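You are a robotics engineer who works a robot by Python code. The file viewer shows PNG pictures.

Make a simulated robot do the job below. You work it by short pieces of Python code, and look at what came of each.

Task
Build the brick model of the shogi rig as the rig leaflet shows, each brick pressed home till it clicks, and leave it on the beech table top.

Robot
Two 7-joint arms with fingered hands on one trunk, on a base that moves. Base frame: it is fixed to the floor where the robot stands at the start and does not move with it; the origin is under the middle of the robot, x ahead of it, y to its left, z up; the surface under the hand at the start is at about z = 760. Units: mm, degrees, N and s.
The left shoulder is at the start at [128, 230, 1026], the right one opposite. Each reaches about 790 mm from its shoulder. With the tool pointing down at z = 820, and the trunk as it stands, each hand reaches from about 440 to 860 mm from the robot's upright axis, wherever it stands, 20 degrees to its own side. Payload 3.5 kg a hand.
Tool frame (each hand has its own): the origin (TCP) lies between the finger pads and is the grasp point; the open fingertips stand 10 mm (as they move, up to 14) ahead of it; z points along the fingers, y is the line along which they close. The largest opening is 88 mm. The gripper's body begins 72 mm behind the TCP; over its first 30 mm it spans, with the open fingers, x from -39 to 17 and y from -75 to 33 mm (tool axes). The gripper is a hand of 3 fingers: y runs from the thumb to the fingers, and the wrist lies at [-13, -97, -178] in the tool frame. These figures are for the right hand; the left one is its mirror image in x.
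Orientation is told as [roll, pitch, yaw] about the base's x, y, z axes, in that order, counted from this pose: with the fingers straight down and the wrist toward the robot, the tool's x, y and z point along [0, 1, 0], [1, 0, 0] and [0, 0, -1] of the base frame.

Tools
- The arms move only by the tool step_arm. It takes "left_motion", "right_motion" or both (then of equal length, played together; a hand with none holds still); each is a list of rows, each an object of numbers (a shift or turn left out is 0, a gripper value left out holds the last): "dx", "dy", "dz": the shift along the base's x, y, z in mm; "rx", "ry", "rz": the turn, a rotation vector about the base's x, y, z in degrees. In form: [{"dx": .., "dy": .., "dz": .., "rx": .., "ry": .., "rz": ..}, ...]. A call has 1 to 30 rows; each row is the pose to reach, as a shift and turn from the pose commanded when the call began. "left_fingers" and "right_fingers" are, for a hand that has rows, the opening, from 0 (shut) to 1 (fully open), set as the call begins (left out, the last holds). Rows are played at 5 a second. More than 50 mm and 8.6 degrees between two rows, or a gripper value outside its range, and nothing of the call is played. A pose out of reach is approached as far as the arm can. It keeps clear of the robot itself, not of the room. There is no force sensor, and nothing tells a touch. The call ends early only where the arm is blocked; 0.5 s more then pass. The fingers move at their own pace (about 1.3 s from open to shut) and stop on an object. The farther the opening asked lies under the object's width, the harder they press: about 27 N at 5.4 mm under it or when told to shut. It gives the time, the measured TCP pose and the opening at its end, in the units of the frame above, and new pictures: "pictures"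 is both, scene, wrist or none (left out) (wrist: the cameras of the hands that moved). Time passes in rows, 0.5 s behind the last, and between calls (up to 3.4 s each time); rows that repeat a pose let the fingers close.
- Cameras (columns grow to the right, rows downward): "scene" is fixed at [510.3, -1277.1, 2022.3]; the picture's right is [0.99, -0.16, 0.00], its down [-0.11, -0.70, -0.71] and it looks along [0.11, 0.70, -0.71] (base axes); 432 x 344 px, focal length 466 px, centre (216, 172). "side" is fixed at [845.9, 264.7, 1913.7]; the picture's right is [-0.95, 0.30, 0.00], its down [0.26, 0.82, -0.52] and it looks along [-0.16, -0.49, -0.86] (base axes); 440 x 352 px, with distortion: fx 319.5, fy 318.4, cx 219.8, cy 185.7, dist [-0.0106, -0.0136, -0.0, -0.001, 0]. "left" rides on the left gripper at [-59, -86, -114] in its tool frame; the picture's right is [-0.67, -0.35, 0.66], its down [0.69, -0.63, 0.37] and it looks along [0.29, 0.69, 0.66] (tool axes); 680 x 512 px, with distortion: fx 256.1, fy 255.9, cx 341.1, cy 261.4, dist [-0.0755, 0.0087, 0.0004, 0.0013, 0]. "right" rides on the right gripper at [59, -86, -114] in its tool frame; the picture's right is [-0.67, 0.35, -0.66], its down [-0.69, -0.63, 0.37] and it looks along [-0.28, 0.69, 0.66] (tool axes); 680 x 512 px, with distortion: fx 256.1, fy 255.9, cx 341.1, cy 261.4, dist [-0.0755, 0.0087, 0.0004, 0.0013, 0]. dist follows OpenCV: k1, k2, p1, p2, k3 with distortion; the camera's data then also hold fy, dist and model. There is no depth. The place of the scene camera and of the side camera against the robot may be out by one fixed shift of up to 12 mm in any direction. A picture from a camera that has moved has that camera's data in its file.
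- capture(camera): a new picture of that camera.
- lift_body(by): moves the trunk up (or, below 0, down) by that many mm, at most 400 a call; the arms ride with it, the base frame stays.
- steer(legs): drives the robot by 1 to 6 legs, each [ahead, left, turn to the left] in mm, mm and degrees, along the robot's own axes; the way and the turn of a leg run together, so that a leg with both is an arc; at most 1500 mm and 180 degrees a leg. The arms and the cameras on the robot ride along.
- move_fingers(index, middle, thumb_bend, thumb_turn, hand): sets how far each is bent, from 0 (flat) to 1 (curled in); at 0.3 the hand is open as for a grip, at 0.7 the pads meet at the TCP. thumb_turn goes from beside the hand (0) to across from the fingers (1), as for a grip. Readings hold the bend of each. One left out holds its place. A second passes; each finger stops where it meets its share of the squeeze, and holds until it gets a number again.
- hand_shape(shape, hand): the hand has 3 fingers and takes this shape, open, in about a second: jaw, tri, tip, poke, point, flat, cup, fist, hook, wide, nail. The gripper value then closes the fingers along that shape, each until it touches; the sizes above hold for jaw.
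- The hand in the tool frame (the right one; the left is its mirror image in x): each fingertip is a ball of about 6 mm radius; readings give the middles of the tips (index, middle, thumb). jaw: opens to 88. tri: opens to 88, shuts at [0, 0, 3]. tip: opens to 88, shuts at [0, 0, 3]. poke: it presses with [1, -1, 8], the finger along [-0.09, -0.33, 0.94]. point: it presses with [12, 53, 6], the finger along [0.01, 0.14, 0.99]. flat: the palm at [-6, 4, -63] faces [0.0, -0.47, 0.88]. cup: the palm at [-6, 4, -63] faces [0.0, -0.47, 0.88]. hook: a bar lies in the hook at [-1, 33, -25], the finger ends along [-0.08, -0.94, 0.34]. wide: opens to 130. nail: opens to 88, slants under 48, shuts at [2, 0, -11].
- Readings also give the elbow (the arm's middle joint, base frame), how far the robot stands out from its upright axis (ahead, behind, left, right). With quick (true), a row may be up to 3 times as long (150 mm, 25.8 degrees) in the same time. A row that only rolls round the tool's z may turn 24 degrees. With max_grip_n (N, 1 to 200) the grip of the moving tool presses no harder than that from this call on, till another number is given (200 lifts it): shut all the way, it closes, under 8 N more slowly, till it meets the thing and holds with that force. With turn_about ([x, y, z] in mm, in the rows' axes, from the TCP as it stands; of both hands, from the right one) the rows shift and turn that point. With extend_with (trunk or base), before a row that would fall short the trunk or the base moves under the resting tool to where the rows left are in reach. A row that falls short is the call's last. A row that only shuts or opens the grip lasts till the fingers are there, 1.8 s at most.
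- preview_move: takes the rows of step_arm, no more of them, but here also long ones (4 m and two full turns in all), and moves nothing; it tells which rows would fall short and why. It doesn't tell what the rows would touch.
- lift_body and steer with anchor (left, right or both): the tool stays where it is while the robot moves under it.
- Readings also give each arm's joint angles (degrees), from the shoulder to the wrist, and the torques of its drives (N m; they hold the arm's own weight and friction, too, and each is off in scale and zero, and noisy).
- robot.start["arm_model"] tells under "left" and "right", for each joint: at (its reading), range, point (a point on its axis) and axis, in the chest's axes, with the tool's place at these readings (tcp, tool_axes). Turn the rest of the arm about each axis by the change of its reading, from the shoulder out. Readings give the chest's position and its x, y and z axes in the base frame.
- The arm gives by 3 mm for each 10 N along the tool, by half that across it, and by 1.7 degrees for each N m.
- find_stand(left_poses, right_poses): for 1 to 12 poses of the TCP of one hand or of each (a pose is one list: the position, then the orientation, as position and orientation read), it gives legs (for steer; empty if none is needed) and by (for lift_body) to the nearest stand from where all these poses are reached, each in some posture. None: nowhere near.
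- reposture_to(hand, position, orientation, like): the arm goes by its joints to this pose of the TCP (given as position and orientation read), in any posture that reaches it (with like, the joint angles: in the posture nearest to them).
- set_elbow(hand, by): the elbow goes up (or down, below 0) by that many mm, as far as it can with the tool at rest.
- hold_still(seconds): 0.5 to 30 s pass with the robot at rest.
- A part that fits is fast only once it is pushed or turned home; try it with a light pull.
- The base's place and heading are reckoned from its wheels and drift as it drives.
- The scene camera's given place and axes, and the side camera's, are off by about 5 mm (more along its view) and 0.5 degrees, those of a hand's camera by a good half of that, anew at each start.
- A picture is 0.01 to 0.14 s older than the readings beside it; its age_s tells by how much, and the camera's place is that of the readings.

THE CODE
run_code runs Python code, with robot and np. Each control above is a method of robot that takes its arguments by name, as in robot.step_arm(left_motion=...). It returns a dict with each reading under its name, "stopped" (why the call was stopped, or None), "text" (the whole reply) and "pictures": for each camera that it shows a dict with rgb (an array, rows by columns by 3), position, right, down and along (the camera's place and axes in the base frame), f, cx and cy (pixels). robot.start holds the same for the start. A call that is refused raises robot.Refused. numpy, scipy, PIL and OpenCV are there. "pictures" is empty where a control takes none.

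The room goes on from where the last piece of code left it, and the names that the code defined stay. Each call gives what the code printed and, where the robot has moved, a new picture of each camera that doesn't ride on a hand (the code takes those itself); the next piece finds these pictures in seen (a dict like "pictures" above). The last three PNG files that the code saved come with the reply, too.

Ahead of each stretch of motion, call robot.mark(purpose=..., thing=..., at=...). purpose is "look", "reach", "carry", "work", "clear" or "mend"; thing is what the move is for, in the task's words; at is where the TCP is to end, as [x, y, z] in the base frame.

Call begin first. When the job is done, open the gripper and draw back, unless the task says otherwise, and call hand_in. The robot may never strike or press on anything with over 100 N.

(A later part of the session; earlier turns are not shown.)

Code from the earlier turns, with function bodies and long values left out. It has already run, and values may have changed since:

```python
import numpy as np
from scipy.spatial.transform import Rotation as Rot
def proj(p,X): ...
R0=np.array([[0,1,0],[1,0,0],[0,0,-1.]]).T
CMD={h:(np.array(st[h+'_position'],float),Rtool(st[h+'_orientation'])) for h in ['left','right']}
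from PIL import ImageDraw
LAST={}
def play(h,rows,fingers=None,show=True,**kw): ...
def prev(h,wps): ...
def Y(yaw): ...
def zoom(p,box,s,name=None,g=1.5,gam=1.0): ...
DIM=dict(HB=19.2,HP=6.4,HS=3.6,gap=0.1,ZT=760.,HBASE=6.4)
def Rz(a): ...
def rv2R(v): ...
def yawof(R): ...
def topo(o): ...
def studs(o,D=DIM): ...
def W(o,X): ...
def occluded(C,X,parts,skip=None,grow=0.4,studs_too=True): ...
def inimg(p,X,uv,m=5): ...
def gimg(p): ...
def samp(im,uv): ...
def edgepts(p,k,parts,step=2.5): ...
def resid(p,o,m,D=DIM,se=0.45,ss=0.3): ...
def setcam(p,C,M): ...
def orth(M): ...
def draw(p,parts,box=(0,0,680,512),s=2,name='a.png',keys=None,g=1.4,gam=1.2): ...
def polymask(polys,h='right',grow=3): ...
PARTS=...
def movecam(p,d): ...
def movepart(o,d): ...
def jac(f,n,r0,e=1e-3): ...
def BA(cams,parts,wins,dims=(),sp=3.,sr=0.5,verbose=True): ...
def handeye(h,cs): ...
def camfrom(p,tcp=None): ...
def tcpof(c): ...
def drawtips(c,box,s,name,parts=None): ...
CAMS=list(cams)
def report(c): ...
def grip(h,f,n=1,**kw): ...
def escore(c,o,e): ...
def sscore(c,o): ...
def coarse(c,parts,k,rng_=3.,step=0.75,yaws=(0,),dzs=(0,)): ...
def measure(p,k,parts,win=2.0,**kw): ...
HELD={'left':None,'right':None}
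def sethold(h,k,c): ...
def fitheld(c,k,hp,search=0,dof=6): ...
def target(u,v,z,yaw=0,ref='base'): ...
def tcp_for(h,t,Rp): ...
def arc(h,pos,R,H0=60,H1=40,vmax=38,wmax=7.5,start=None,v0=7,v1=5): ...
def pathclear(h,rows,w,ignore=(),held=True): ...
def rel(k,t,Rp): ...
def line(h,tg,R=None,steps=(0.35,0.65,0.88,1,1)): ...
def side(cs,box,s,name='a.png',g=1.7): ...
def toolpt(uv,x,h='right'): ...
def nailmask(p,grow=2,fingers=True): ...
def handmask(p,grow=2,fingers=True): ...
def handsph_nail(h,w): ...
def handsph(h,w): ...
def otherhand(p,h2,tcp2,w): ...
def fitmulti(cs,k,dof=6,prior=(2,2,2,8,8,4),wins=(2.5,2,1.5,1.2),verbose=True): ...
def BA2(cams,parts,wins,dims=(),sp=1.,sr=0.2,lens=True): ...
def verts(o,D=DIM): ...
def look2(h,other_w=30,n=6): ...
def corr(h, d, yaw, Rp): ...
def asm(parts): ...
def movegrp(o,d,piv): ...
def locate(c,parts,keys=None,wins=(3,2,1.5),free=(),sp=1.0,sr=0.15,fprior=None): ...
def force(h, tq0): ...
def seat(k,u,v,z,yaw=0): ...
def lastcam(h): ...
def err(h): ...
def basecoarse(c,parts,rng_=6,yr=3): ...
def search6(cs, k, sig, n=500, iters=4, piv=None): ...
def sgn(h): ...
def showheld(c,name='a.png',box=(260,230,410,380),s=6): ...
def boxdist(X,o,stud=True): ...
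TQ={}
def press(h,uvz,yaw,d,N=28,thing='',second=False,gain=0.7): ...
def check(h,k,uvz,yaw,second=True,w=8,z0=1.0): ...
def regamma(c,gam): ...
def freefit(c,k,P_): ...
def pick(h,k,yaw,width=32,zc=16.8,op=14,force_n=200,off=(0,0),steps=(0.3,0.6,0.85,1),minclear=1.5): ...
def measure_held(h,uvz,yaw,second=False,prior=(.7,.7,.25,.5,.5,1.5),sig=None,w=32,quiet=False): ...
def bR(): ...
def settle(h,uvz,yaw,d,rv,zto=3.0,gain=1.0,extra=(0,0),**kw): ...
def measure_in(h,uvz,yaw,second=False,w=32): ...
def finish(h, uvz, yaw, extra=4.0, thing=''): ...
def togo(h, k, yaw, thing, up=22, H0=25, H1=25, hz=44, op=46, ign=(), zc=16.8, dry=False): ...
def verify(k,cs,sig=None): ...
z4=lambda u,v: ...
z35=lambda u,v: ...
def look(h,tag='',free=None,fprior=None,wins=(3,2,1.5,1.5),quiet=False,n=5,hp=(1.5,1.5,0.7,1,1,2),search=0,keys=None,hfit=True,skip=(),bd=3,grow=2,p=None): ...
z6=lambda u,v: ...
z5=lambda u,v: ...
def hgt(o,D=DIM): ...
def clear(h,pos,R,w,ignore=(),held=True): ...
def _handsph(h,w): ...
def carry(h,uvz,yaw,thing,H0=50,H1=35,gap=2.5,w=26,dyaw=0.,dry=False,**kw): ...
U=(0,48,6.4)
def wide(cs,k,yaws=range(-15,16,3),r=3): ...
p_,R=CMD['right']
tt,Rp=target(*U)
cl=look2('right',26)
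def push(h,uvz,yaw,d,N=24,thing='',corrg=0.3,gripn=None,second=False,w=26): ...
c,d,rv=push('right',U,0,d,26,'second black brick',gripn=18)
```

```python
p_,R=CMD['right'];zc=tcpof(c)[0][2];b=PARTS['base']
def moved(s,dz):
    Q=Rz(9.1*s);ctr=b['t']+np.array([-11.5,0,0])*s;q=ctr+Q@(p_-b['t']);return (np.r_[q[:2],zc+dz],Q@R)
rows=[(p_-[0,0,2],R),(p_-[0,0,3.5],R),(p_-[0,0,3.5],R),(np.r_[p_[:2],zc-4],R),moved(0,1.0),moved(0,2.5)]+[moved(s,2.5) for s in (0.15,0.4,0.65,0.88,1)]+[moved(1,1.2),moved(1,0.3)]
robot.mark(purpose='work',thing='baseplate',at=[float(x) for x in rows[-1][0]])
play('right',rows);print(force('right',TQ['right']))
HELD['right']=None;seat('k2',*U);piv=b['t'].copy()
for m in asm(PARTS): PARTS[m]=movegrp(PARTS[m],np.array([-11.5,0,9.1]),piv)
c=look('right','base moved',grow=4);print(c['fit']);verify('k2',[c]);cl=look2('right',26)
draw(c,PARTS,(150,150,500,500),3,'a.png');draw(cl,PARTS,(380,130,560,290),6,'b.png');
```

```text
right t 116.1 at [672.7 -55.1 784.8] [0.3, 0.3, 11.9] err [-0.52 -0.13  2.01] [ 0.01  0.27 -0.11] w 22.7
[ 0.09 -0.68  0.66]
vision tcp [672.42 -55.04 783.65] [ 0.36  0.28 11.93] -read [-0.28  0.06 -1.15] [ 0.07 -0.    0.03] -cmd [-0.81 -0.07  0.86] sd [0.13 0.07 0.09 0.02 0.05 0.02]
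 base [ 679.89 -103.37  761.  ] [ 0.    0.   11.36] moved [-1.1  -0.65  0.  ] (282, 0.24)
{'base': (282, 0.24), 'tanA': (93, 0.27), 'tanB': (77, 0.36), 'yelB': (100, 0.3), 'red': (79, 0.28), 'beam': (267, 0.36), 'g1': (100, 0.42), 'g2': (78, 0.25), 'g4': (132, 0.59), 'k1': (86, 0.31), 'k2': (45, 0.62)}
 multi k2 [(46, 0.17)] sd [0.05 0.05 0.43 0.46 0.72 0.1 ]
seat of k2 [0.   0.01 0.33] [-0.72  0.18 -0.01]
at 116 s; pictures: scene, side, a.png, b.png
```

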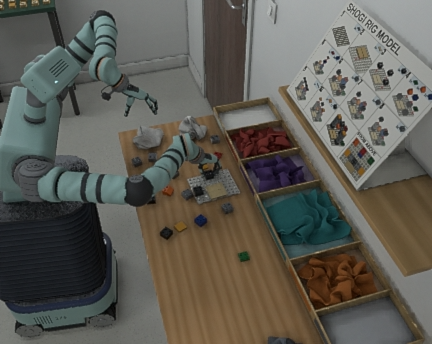

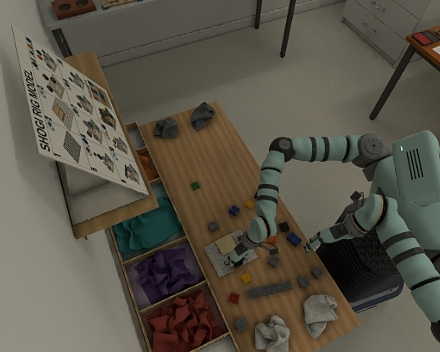

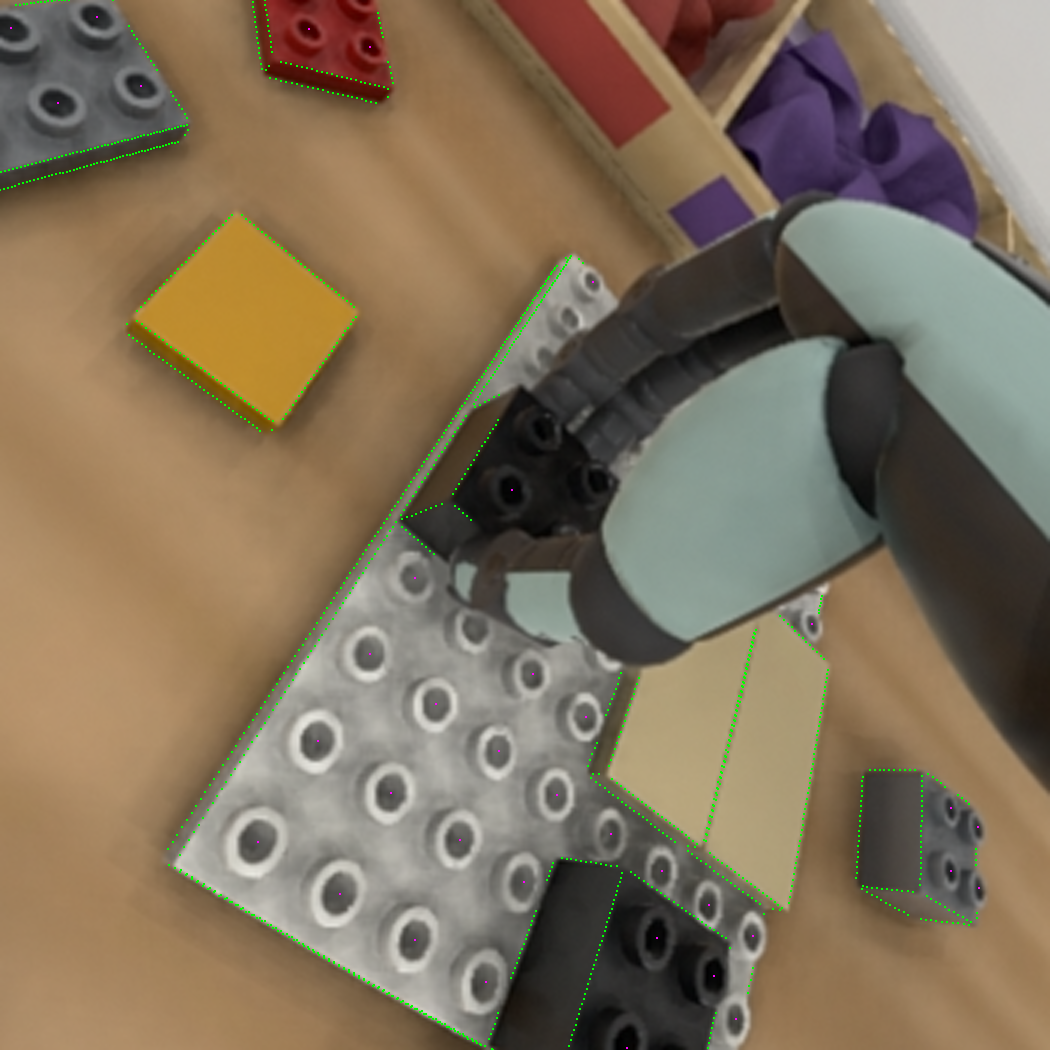

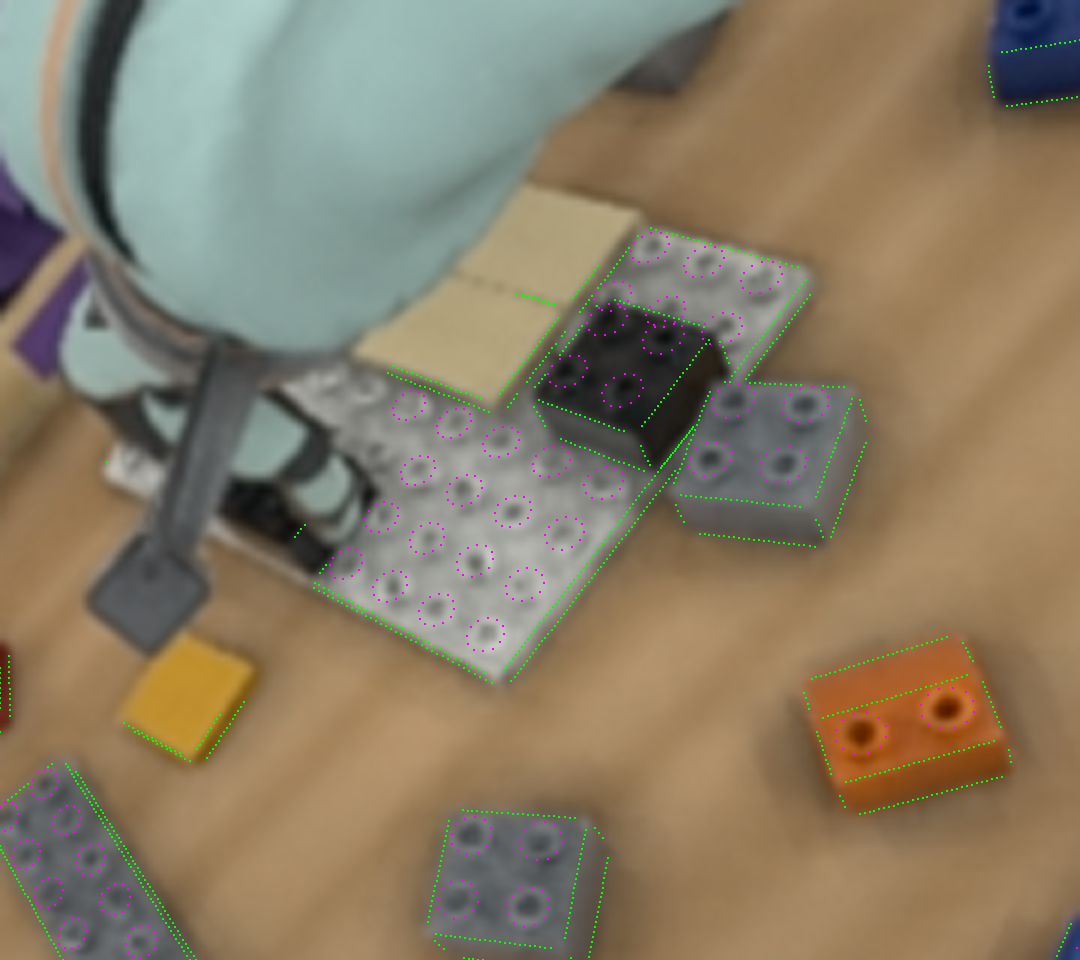

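```python
c=togo('right','k3',yawof(PARTS['k3']['R']),'third black brick',H0=45,H1=30)
c=pick('right','k3',yawof(PARTS['k3']['R']),force_n=12);showheld(c)
```

```text
clear [(8.1, 'k2'), (17.8, 'k2'), (24.0, 'k2'), (29.1, 'k1'), (33.4, 'k1'), (33.5, 'k1'), (39.5, 'k1'), (53.2, 'g3'), (35.7, 'k3'), (27.1, 'k3'), (21.7, 'k3'), (17.9, 'k3'), (15.0, 'k3')] at grip (6.4, 'yelA')
every row is in reach
right t 120.8 at [ 491.  -298.5  805.2] [0.1, -0.2, 47.0] err [-1.04 -1.25  0.2 ] [ 0.21 -0.06 -0.03] w 45.3
vision tcp [ 491.6  -298.85  804.93] [ 0.14 -0.23 46.96] -read [ 0.6  -0.35 -0.27] [ 0.05  0.01 -0.04] -cmd [-0.44 -1.61 -0.07] sd [0.2  0.22 0.2  0.03 0.04 0.04]
 base [ 679.94 -102.86  761.  ] [ 0.    0.   11.27] moved [0.05 0.51 0.  ] (77, 0.75)
k3 [ 492.71 -297.81  761.  ] 46.919914076882485 (86, 0.12)
clear (6.4, 'yelA')
right t 123.2 at [ 491.5 -298.3  778.7] [0.1, -0.1, 47.0] err [-0.74 -2.14  1.2 ] [0.14 0.   0.08] w 26.0
[[5.2, 16.9, 3.3], [-8.8, 17.9, 2.8], [0.0, -22.1, 3.3]]
vision tcp [ 492.01 -297.72  778.44] [ 0.14 -0.11 46.97] -read [ 0.51  0.58 -0.26] [ 0.03  0.02 -0.03] -cmd [-0.24 -1.56  0.94] sd [0.22 0.27 0.24 0.03 0.04 0.05]
 base [ 680.02 -102.88  761.  ] [ 0.    0.   11.28] moved [ 0.08 -0.03  0.  ] (79, 0.78)
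 held fit {'k3': (66, 0.24)} {'k3': array([0.13, 0.12, 0.47])}
in hand k3 [-1.3  -2.19 17.44] rot [-0.14  0.11  0.76]
at 123 s; pictures: scene, side, a.png
```

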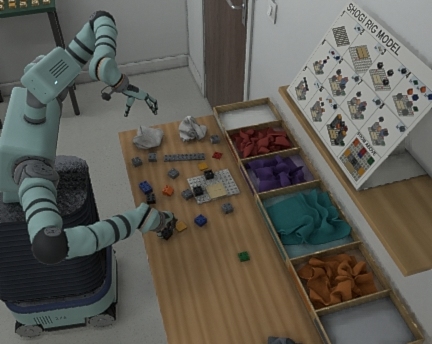

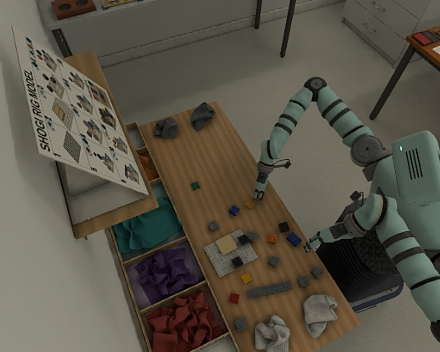

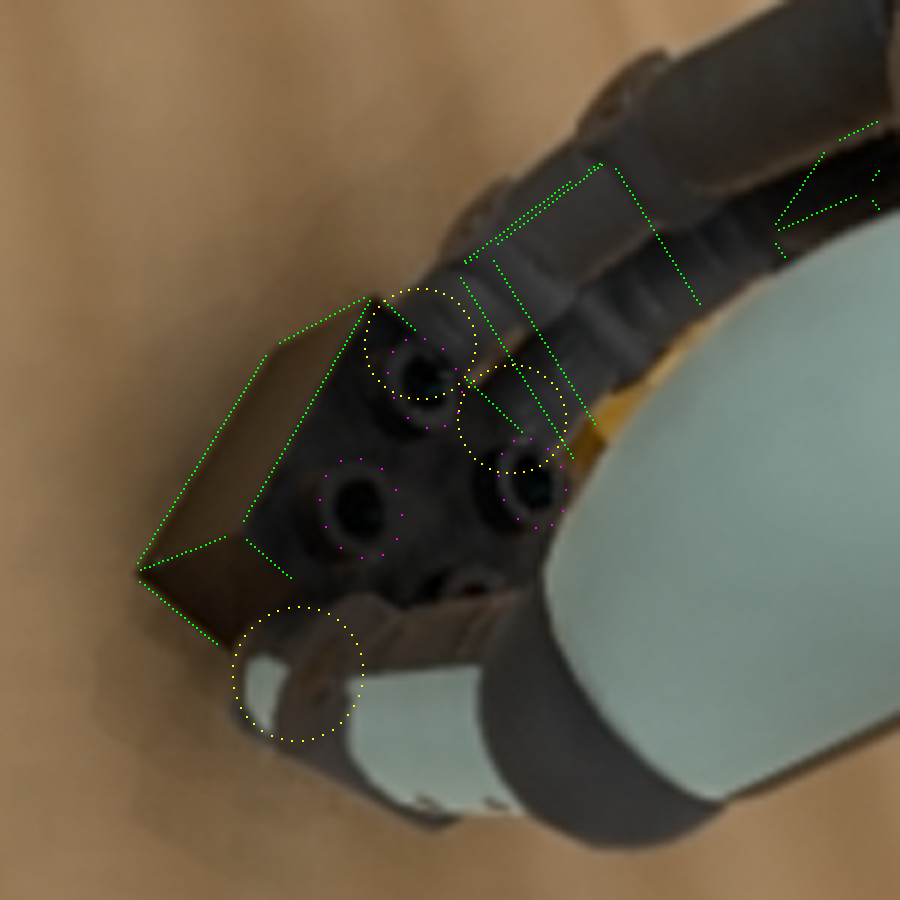

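```python
U=(64,-16,6.4);tt,Rp=target(*U);pos,R=tcp_for('right',tt,Rp);print(clear('right',pos,R,26,('base',)),clear('right',pos,R,42,('base',)))
def measure_held(h,uvz,yaw,second=False,prior=(.7,.7,.2,.5,.5,1.5),sig=(.5,.5,.05,.3,.3,1.5),w=26,quiet=False):
    k=HELD[h][0];c=look(h,k+' hover',hfit=False,quiet=quiet);cs=[c]
    if second: cs.append(look2(h,w))
    if sig: search6(cs,k,sig,n=200,iters=3)
    fitmulti(cs,k,prior=prior,wins=(2,1.5,1.2));sethold(h,k,c)
    tt,Rp=target(*uvz,yaw);d,rv=rel(k,tt,bR());rv=Rot.from_matrix(PARTS[k]['R']@Rp.T).as_rotvec(degrees=True)
    print('REL',d,rv);c['second']=cs[-1]
    return c,d,rv
c,d,rv=carry('right',U,0,'third black brick',H0=70,H1=45);showheld(c)
```

```text
(9.1, 'wall') (3.4, 'tanB')
clear [(17.1, 'yelA'), (16.8, 'yelA'), (28.1, 'yelA'), (26.1, 'blue2'), (27.5, 'blue2'), (30.5, 'blue2'), (31.8, 'k1'), (24.9, 'k1'), (32.9, 'tanA'), (27.1, 'tanA'), (20.0, 'tanB'), (13.2, 'base'), (6.5, 'base'), (3.7, 'base'), (2.5, 'base')] every row is in reach
right t 126.7 at [ 748.1 -103.7  792.2] [-0.1, 0.0, 10.7] err [0.3  0.73 0.46] [-0.26  0.06  0.18] w 25.0
vision tcp [ 747.4  -103.15  791.53] [-0.05 -0.05 10.78] -read [-0.7   0.55 -0.67] [ 0.06 -0.04  0.08] -cmd [-0.4   1.28 -0.21] sd [0.19 0.13 0.09 0.03 0.07 0.03]
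 base [ 679.77 -103.08  761.  ] [ 0.    0.   11.27] moved [-0.25 -0.19  0.  ] (178, 0.21)
 multi k3 [(63, 0.27)] sd [0.22 0.16 0.19 0.4  0.42 0.44]
in hand k3 [-1.32 -1.94 17.43] rot [-0.88 -0.09  1.07]
REL [0.38 1.38 6.71] [-0.88 -0.32  0.57]
at 127 s; pictures: scene, side, a.png
```

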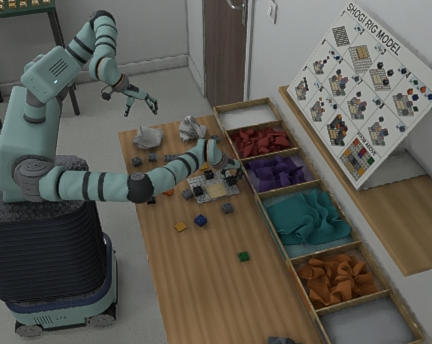

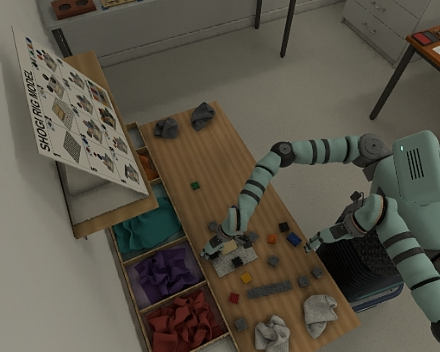

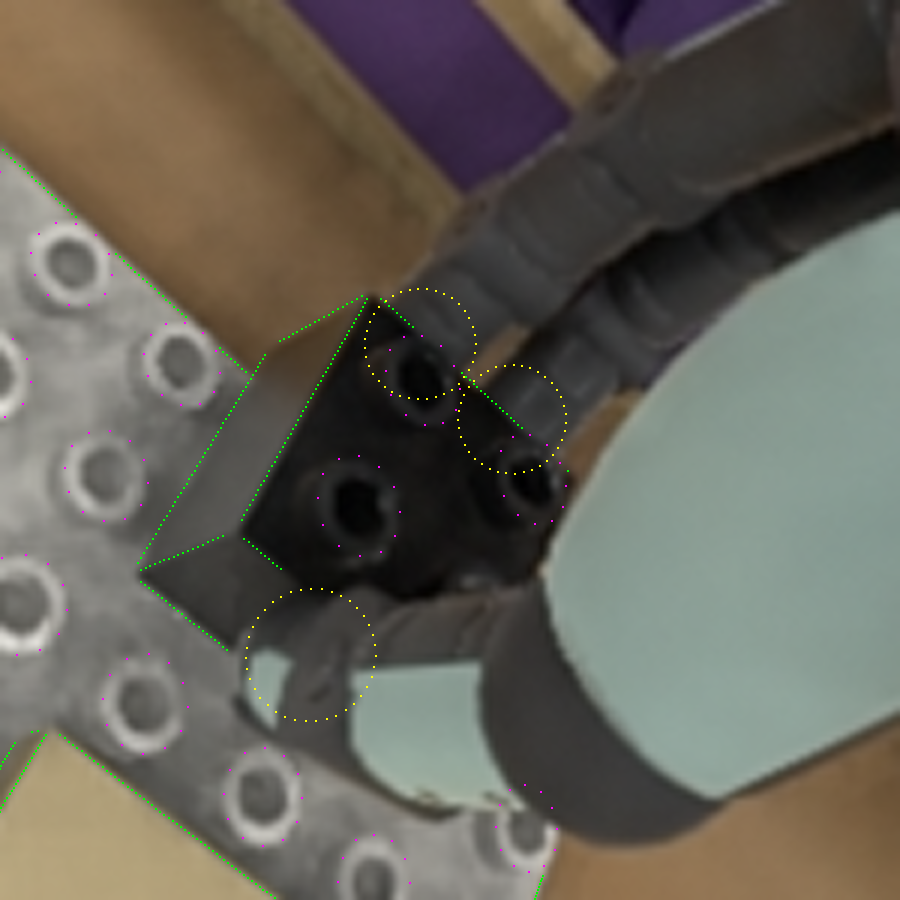

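```python
import inspect
robot.mark(purpose='carry',thing='third black brick',at=[747.5,-105.5,785.])
c,d,rv=settle('right',U,0,d,rv,zto=2.8)
showheld(c)
```

```text
F [-1.71 -0.21  2.34]
vision tcp [ 748.89 -105.42  788.68] [-0.05 -0.04 10.3 ] -read [-0.21  0.38  0.08] [-0.16  0.03  0.1 ] -cmd [1.18 0.45 0.84] sd [0.18 0.13 0.09 0.03 0.07 0.03]
 base [ 679.8  -103.03  761.  ] [ 0.    0.   11.28] moved [0.03 0.05 0.  ] (171, 0.27)
 multi k3 [(64, 0.17)] sd [0.21 0.13 0.19 0.36 0.42 0.43]
in hand k3 [-1.33 -1.8  17.51] rot [-0.21 -0.    1.17]
REL [ 1.49 -1.18  3.77] [-0.25 -0.09  0.18]
at 128 s; pictures: scene, side, a.png
```

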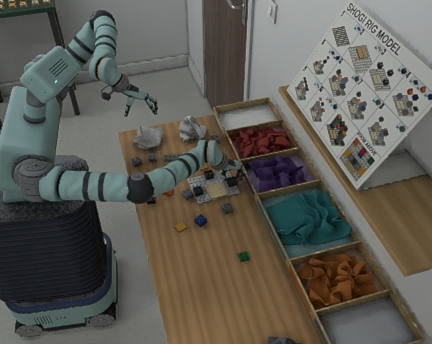

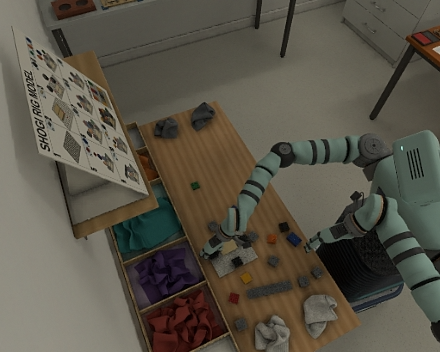

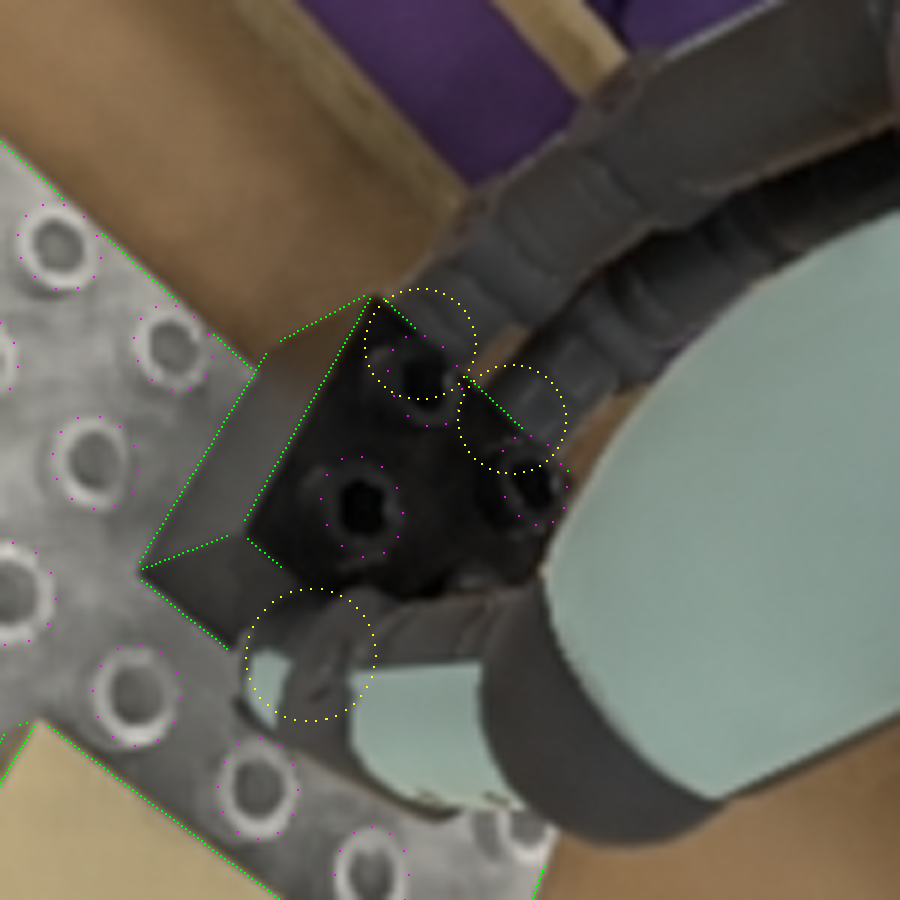

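```python
rc=[x for x in CAMS if x['hand']=='right'][-4:]
for x in rc: print(x.get('tag'),tcpof(x)[0],yawof(tcpof(x)[1]@R0.T) if 0 else '',x['cmd'][0])
c,d,rv=measure_held('right',U,0,second=True)
showheld(c)
print(c['second']['position'])
q=c['second'];
import numpy as np
uv=proj(q,PARTS['k3']['t'][None])[0] if 'proj' in globals() else None
print(uv)
draw(q,PARTS,(int(uv[0]-50),int(uv[1]-50),int(uv[0]+50),int(uv[1]+50)),8,'b.png')
```

```text
over k3 [ 491.6  -298.85  804.93]  [ 492.04 -297.25  805.  ]
k3 closed [ 492.01 -297.72  778.44]  [ 492.24 -296.16  777.5 ]
k3 hover [ 747.4  -103.15  791.53]  [ 747.8  -104.43  791.74]
k3 hover [ 748.89 -105.42  788.68]  [ 747.72 -105.88  787.84]
vision tcp [ 748.89 -105.43  788.68] [-0.05 -0.04 10.3 ] -read [-0.21  0.37  0.08] [-0.16  0.03  0.1 ] -cmd [1.17 0.45 0.84] sd [0.18 0.13 0.09 0.03 0.07 0.03]
 base [ 679.79 -103.03  761.  ] [ 0.    0.   11.28] moved [-0. -0.  0.] (171, 0.27)
 multi k3 [(64, 0.17), (9, 0.26)] sd [0.21 0.13 0.19 0.36 0.41 0.43]
in hand k3 [-1.34 -1.71 17.6 ] rot [-0.14 -0.21  1.19]
REL [ 1.58 -1.19  3.68] [-0.14 -0.29  0.21]
[ 369.04  -21.   1133.29]
[425.94 175.17]
at 128 s; pictures: a.png, b.png
```

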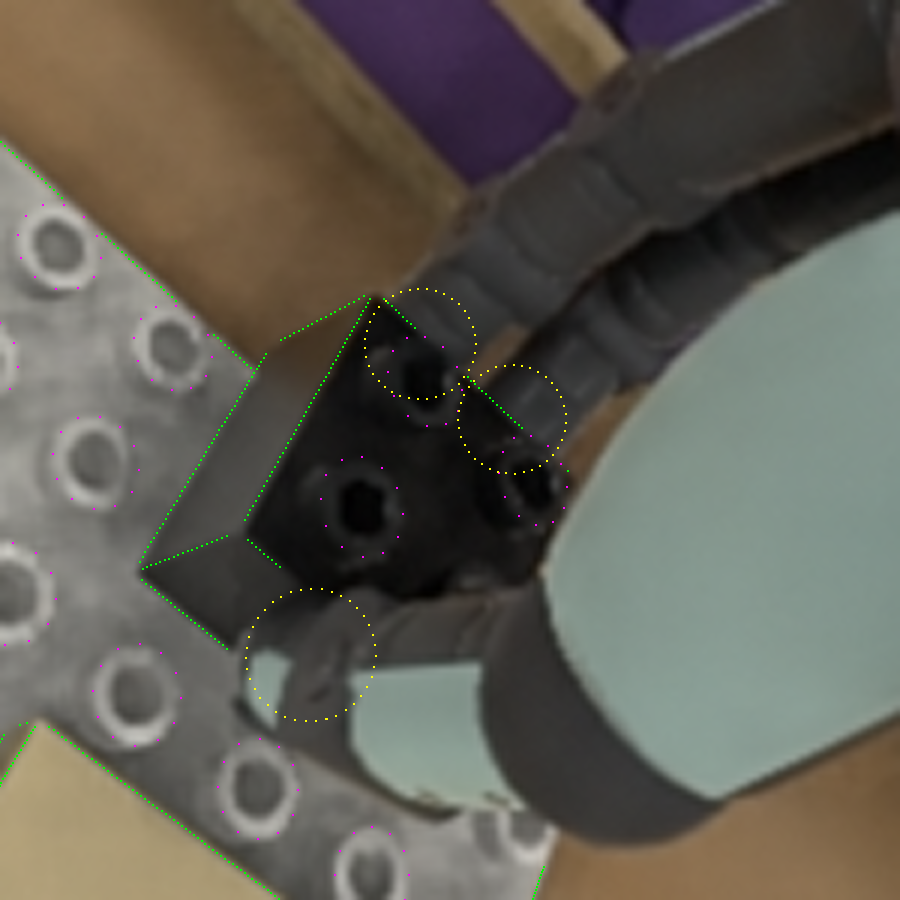

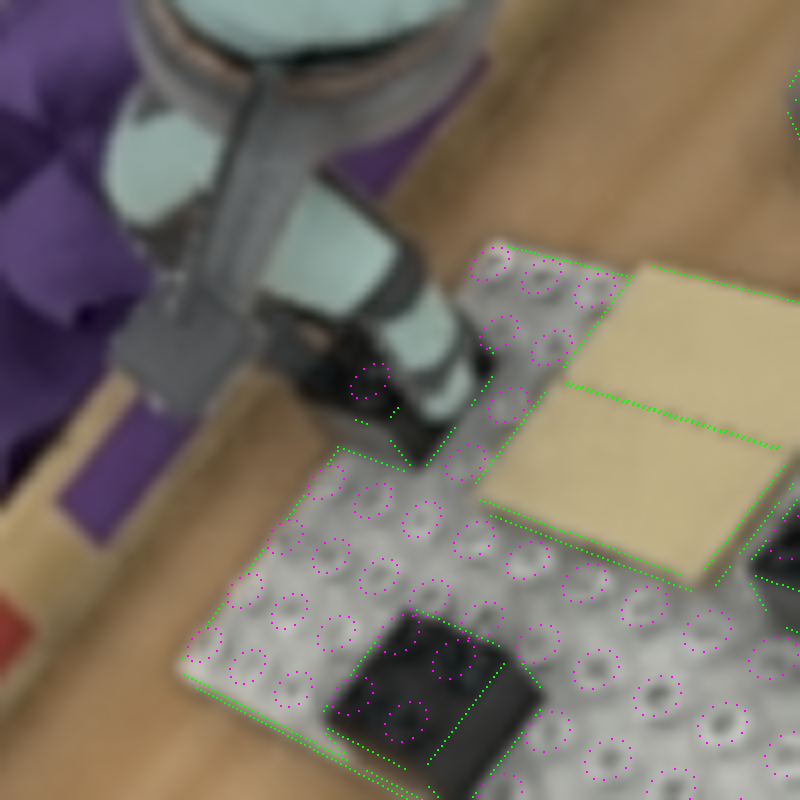

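```python
c,d,rv=settle('right',U,0,d,rv,zto=3.4,gain=0.9)
showheld(c)
```

```text
F [2.02 0.52 1.76]
vision tcp [ 746.28 -104.32  788.12] [0.   0.03 9.78] -read [-0.82  0.98 -0.18] [-0.1   0.01  0.18] -cmd [0.16 0.79 0.56] sd [0.18 0.13 0.09 0.03 0.07 0.02]
 base [ 678.48 -102.92  761.  ] [ 0.   0.  11.1] moved [-1.31  0.11  0.  ] (173, 0.24)
 multi k3 [(65, 0.26)] sd [0.22 0.15 0.19 0.38 0.42 0.44]
in hand k3 [-1.63 -1.71 17.62] rot [-1.27 -0.1   1.27]
REL [ 0.51 -0.03  3.1 ] [-1.23 -0.31 -0.05]
at 129 s; pictures: scene, side, a.png
```

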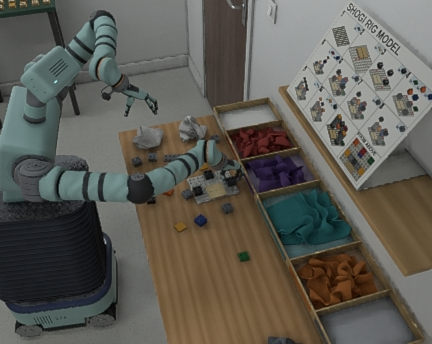

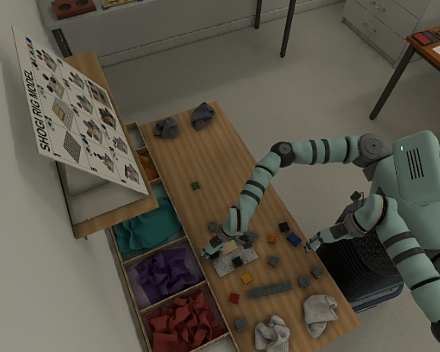

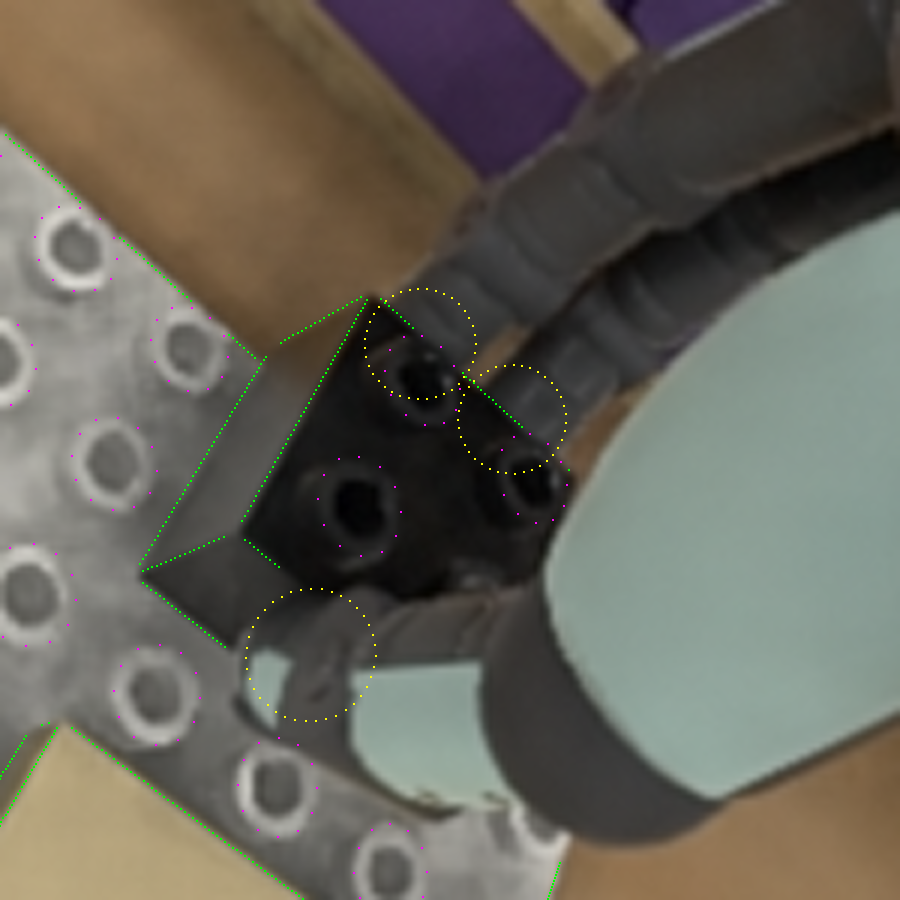

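```python
c,d,rv=push('right',U,0,d,26,'third black brick',gripn=18)
showheld(c)
```

```text
F [-0.01  0.74 21.28] [[4.7, 16.5, 2.1], [-10.7, 16.5, 3.1], [0.2, -21.6, 2.3]]
vision tcp [ 746.42 -104.21  782.98] [ 0.06 -0.15  9.72] -read [-0.98 -0.41  0.38] [-0.03 -0.06  0.12] -cmd [0.45 0.92 7.74] sd [0.17 0.12 0.08 0.03 0.07 0.03]
 base [ 678.22 -102.83  761.  ] [ 0.    0.   11.12] moved [-0.26  0.09  0.  ] (162, 0.19)
 multi k3 [(45, 0.24)] sd [0.8  0.35 0.86 0.78 0.77 0.48]
in hand k3 [-1.67 -2.1  16.05] rot [-0.22 -0.21  1.17]
 multi k3 [(66, 0.25)] sd [0.05 0.05 0.28 0.35 0.6  0.1 ]
REL free [ 0.55 -0.12 -0.48] [-0.09 -0.38 -0.24]  centred [0.   0.   0.21] [-0.53  0.15 -0.01]
at 130 s; pictures: scene, side, a.png
```

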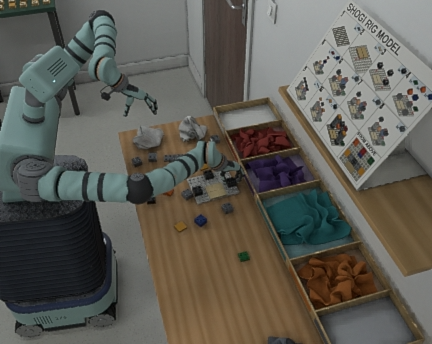

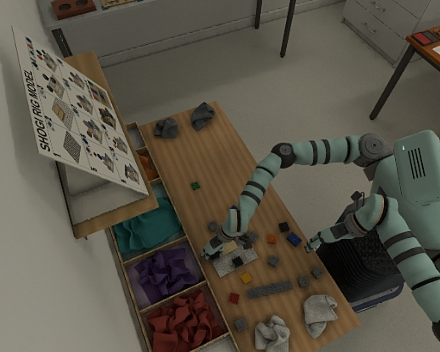

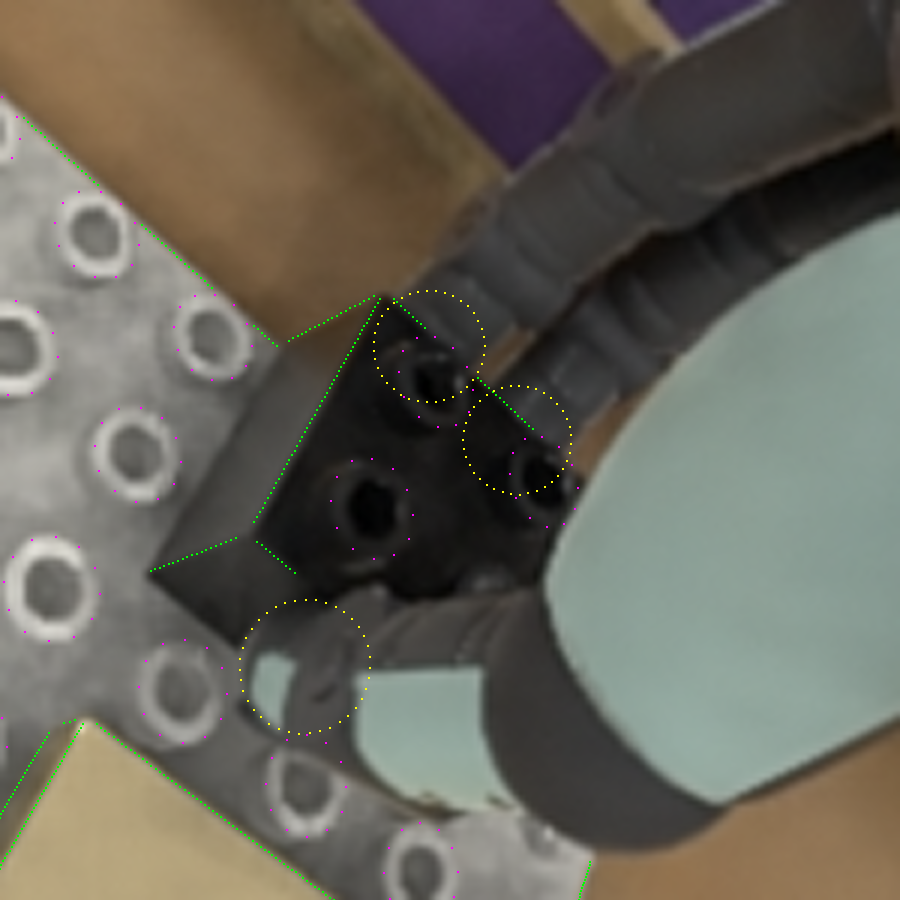

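```python
finish('right',U,0)
print(LAST['right_fingertips'])
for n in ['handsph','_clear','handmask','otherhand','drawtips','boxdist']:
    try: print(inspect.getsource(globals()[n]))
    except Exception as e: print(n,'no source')
print(DIM)
print({k:(v.get('kind'),v.get('type')) for k,v in PARTS.items()})
print(PARTS['green'])
print(handsph('right',32))
```

```text
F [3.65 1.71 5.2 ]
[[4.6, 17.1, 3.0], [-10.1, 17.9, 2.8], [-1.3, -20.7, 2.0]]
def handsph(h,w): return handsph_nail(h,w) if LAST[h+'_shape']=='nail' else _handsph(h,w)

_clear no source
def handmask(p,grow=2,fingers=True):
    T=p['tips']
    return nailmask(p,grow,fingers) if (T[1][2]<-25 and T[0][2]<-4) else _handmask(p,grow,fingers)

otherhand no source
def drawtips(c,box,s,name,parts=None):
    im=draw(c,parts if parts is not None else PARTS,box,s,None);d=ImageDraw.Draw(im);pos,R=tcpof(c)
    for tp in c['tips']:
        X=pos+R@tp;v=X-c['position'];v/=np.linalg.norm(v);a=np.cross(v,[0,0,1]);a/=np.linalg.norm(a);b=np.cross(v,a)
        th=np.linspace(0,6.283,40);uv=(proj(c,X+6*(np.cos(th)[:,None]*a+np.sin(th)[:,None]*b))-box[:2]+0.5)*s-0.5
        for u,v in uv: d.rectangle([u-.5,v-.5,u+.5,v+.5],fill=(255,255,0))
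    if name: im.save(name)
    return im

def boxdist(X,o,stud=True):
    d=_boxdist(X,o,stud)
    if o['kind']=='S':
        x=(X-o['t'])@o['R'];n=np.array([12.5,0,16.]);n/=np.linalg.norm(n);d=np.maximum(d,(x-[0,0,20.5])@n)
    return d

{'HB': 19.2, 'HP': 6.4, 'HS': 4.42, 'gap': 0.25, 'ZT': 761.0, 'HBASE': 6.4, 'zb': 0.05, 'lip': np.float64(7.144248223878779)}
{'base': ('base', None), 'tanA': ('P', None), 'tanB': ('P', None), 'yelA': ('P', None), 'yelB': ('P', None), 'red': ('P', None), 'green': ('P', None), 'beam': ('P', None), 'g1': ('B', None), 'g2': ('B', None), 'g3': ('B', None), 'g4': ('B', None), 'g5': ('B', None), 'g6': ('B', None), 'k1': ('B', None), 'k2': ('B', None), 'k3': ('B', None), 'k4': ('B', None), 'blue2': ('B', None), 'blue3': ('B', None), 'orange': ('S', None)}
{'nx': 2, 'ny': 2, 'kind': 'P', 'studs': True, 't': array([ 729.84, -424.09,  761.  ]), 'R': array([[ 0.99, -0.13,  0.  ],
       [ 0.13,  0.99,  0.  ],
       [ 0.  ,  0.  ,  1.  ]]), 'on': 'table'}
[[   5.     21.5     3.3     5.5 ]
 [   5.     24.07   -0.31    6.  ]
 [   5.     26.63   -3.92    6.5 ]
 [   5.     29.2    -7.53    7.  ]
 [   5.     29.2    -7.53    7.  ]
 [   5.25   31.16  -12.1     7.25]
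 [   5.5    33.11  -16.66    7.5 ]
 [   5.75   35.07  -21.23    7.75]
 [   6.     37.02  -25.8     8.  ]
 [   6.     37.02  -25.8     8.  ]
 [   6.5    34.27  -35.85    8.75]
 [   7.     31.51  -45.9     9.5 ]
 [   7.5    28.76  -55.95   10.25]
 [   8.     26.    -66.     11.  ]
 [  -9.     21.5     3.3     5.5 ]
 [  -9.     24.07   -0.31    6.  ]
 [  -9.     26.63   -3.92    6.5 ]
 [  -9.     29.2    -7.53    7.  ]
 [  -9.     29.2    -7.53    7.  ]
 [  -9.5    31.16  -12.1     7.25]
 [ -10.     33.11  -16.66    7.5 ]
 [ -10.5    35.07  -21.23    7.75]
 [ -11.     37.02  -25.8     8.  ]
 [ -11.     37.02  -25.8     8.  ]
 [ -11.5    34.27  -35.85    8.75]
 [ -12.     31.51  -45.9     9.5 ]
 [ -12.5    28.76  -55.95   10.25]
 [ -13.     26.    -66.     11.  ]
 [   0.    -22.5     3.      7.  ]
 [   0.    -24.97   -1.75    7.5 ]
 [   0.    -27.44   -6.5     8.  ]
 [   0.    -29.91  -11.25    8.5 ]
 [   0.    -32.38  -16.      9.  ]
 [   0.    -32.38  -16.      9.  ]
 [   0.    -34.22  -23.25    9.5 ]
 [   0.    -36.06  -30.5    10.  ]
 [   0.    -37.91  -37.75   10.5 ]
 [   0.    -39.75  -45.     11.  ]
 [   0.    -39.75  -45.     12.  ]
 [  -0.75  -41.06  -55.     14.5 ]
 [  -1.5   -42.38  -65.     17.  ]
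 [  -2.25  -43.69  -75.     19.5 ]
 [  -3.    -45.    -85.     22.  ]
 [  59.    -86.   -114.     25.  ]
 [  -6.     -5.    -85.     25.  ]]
at 131 s; pictures: scene, side
```

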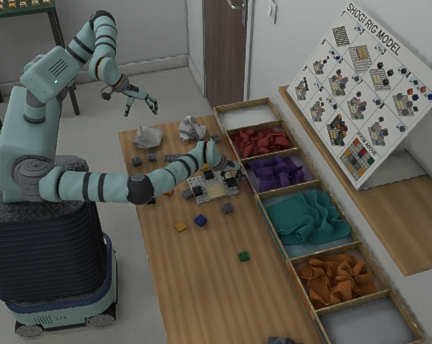

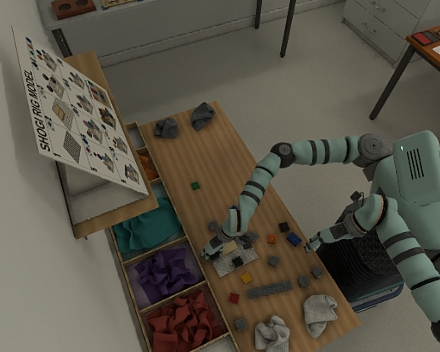

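```python
def clearn(h,pos,R,w,ign=(),shape='nail'):
    s=LAST[h+'_shape'];LAST[h+'_shape']=shape
    try: return clear(h,pos,R,w,ign,False)
    finally: LAST[h+'_shape']=s
tt,Rp=target(64,48,6.4)
keep=dict(PARTS['blue2'])
for withblue in (0,1):
    if withblue: seat('blue2',0,48,25.6)
    for w,dz in ((28,4.4-4),(37,4.4-4),(37,9),(0,-1),(0,5)):
        print(withblue,w,dz,clearn('right',tt+[0,0,dz],Y(11.1),w,('green','base')))
PARTS['blue2']=keep
print(LAST['right_grip_width'])
```

```text
0 28 0.40000000000000036 (0.6, 'k2')
0 37 0.40000000000000036 (-2.5, 'k2')
0 37 9 (0.3, 'k2')
0 0 -1 (7.2, 'k2')
0 0 5 (11.3, 'k2')
1 28 0.40000000000000036 (-5.7, 'blue2')
1 37 0.40000000000000036 (-6.6, 'blue2')
1 37 9 (-5.2, 'blue2')
1 0 -1 (-6.9, 'blue2')
1 0 5 (-1.4, 'blue2')
24.8
at 131 s; pictures: none, as the robot has not moved
```

```python
for i,x in enumerate(CAMS): print(i,x['hand'],x.get('tag'),np.round(x['tips'][2],1),end=' | ')
def drawsph(c,S,pos,R,box,s,name):
    im=zoom(c,box,s,None);d=ImageDraw.Draw(im)
    for sp in S:
        X=pos+R@sp[:3];v=X-c['position'];v/=np.linalg.norm(v);a=np.cross(v,[0,0,1]);a/=np.linalg.norm(a);b=np.cross(v,a)
        th=np.linspace(0,6.283,60);uv=(proj(c,X+sp[3]*(np.cos(th)[:,None]*a+np.sin(th)[:,None]*b))-box[:2]+0.5)*s-0.5
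        for u,v in uv: d.rectangle([u-.5,v-.5,u+.5,v+.5],fill=(255,255,0))
    im.save(name)
```

```text
Traceback (most recent call last):
  File "code99", line 1, in <module>
    for i,x in enumerate(CAMS): print(i,x['hand'],x.get('tag'),np.round(x['tips'][2],1),end=' | ')
                                                                        ~^^^^^^^^
KeyError: 'tips'
at 131 s; pictures: none, as the robot has not moved
```

```python
for i,x in enumerate(CAMS): print(i,x.get('hand'),x.get('tag'),np.round(x['tips'][2],1) if 'tips' in x else None,'second' in x)
def drawsph(c,S,pos,R,box,s,name):
    im=zoom(c,box,s,None);d=ImageDraw.Draw(im)
    for sp in S:
        X=pos+R@sp[:3];v=X-c['position'];v/=np.linalg.norm(v);a=np.cross(v,[0,0,1]);a/=np.linalg.norm(a);b=np.cross(v,a)
        th=np.linspace(0,6.283,60);uv=(proj(c,X+sp[3]*(np.cos(th)[:,None]*a+np.sin(th)[:,None]*b))-box[:2]+0.5)*s-0.5
        for u,v in uv: d.rectangle([u-.5,v-.5,u+.5,v+.5],fill=(255,255,0))
    im.save(name)
```

```text
0 right None None False
1 right leaf [  0.2 -50.    0.6] False
2 right in1 [  0.2 -50.    0.6] False
3 right in2 [  0.2 -50.    0.6] False
4 left start [  0.  -49.    0.7] False
5 right over tanA [  0.1 -44.4   3.2] False
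6 right at tanA [  0.1 -44.4   3.2] False
7 right again [  0.1 -44.4   3.2] False
8 right closed tanA [  0.3 -35.4   3.3] False
9 right low tanA [  0.2 -43.6   1.7] False
10 right closed tanA [ -0.4 -39.5   2.5] False
11 right hover tanA [-0.9 -2.2  2.6] False
12 left tanA left behind [  0.  -49.    0.7] False
13 right over tanA 2 [ -0.1 -43.8   3.6] False
14 right at tanA 2 [ -0.1 -43.8   3.6] False
15 right closed tanA 2 [  0.3 -37.    3.2] False
16 right lift tanA 2 [  0.1 -24.7   2.6] False
17 right after slip [  0.1 -24.7   2.6] False
18 right nail over tanA [  0.9 -27.3 -11.2] False
19 right nail at tanA [  0.9 -27.3 -11.2] False
20 right nail at tanA b [  0.9 -27.3 -11.2] False
21 right nail closed [  0.9 -20.5 -11.6] False
22 right lift tanA 3 [  1.7 -20.8 -12. ] False
23 right hover tanA [  0.8 -21.1 -10.6] False
24 right hover tanA b [  0.8 -21.1 -10.6] False
25 right tanA on studs [  0.9 -19.9 -11.8] False
26 right tanA on studs [  1.1 -20.2 -10.8] False
27 right tanA on studs [  1.1 -20.2 -10.8] False
28 right tanA released [  1.  -26.  -10.6] False
29 right tanA pressed [  0.6  -4.9 -12.2] False
30 right tanA pressed [  0.6  -4.9 -12.2] False
31 right tanA pressed [  2.2  -5.6 -13.8] False
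32 right over tanB [  1.4 -27.2 -10.7] False
33 right tanB closed [  1.2 -20.9 -11.6] False
34 right hover tanB [  1.8 -19.6 -10.9] False
35 right hover tanB [  1.8 -19.6 -10.9] False
36 right tanB on studs [  1.8 -19.6 -10.9] False
37 right tanB released [  0.  -24.9 -11.7] False
38 right tanB pressed [  1.6  -6.  -12.7] False
39 right tanB pressed [  2.2  -5.8 -12.9] False
40 right over k1 [ -0.5 -46.8   2.1] False
41 right k1 closed [  1.  -19.5   2.2] False
42 right k1 hover [  1.  -19.5   2.2] True
43 right k1 hover [  1.  -19.5   2.2] True
44 right k1 pressed [ -0.3 -19.6   2.5] False
45 right k1 pressed [  0.4 -21.    1.9] False
46 right k1 hover [  0.4 -21.    1.9] True
47 right k1 pressed [ -1.  -20.8   1.9] False
48 right k1 released [  0.5 -27.1   3.1] False
49 right k1 top press [-1.  -0.9 -2. ] True
50 right k1 askew [ 0.2 -8.3  1.9] False
51 right k1 askew [ 0.2 -8.3  1.9] False
52 right over k1 again [  0.1 -30.2   2.3] False
53 right k1 closed [ -0.1 -20.3   2.3] False
54 right k1 hover [ -1.7 -20.6   2. ] True
55 right k1 hover [ -1.7 -20.6   2. ] True
56 right k1 pressed [ -1.7 -20.6   2. ] False
57 right over k2 [  0.1 -30.    3.1] False
58 right k2 closed [  0.2 -21.2   1.5] False
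59 right k2 hover [  4.1 -20.8   2. ] True
60 right k2 hover [ -0.5 -21.    1.9] False
61 right k2 hover [ -0.5 -21.    1.9] True
62 right k2 pressed [ -0.5 -21.    1.9] False
63 right base moved [ -0.5 -21.    1.9] False
64 right over k3 [  0.1 -29.9   2. ] False
65 right k3 closed [  0.  -22.1   3.3] False
66 right k3 hover [  0.  -20.1   2.7] True
67 right k3 hover [  0.  -20.1   2.7] True
68 right k3 hover [  0.  -20.1   2.7] True
69 right k3 hover [  0.  -20.1   2.7] True
70 right k3 pressed [  0.2 -21.6   2.3] False
at 131 s; pictures: none, as the robot has not moved
```

```python
x=CAMS[33];pos,R=tcpof(x)
print(x['tips'],pos)
drawsph(x,handsph_nail('right',30),pos,R,(230,170,530,470),3,'a.png')
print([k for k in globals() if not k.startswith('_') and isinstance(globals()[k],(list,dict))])
```

```text
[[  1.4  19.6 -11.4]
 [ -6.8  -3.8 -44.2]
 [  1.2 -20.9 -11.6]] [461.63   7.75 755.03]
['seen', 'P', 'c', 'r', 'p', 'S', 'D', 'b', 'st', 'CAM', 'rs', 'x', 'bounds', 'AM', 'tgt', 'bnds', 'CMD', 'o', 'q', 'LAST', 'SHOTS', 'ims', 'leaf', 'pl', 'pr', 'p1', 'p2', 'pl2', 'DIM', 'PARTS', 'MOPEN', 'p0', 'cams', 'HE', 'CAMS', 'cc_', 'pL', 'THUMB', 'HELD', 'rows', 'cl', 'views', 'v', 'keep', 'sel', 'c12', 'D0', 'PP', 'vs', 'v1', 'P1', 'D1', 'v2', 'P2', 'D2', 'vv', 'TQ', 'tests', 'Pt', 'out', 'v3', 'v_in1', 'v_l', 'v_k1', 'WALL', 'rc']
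at 131 s; pictures: a.png
```

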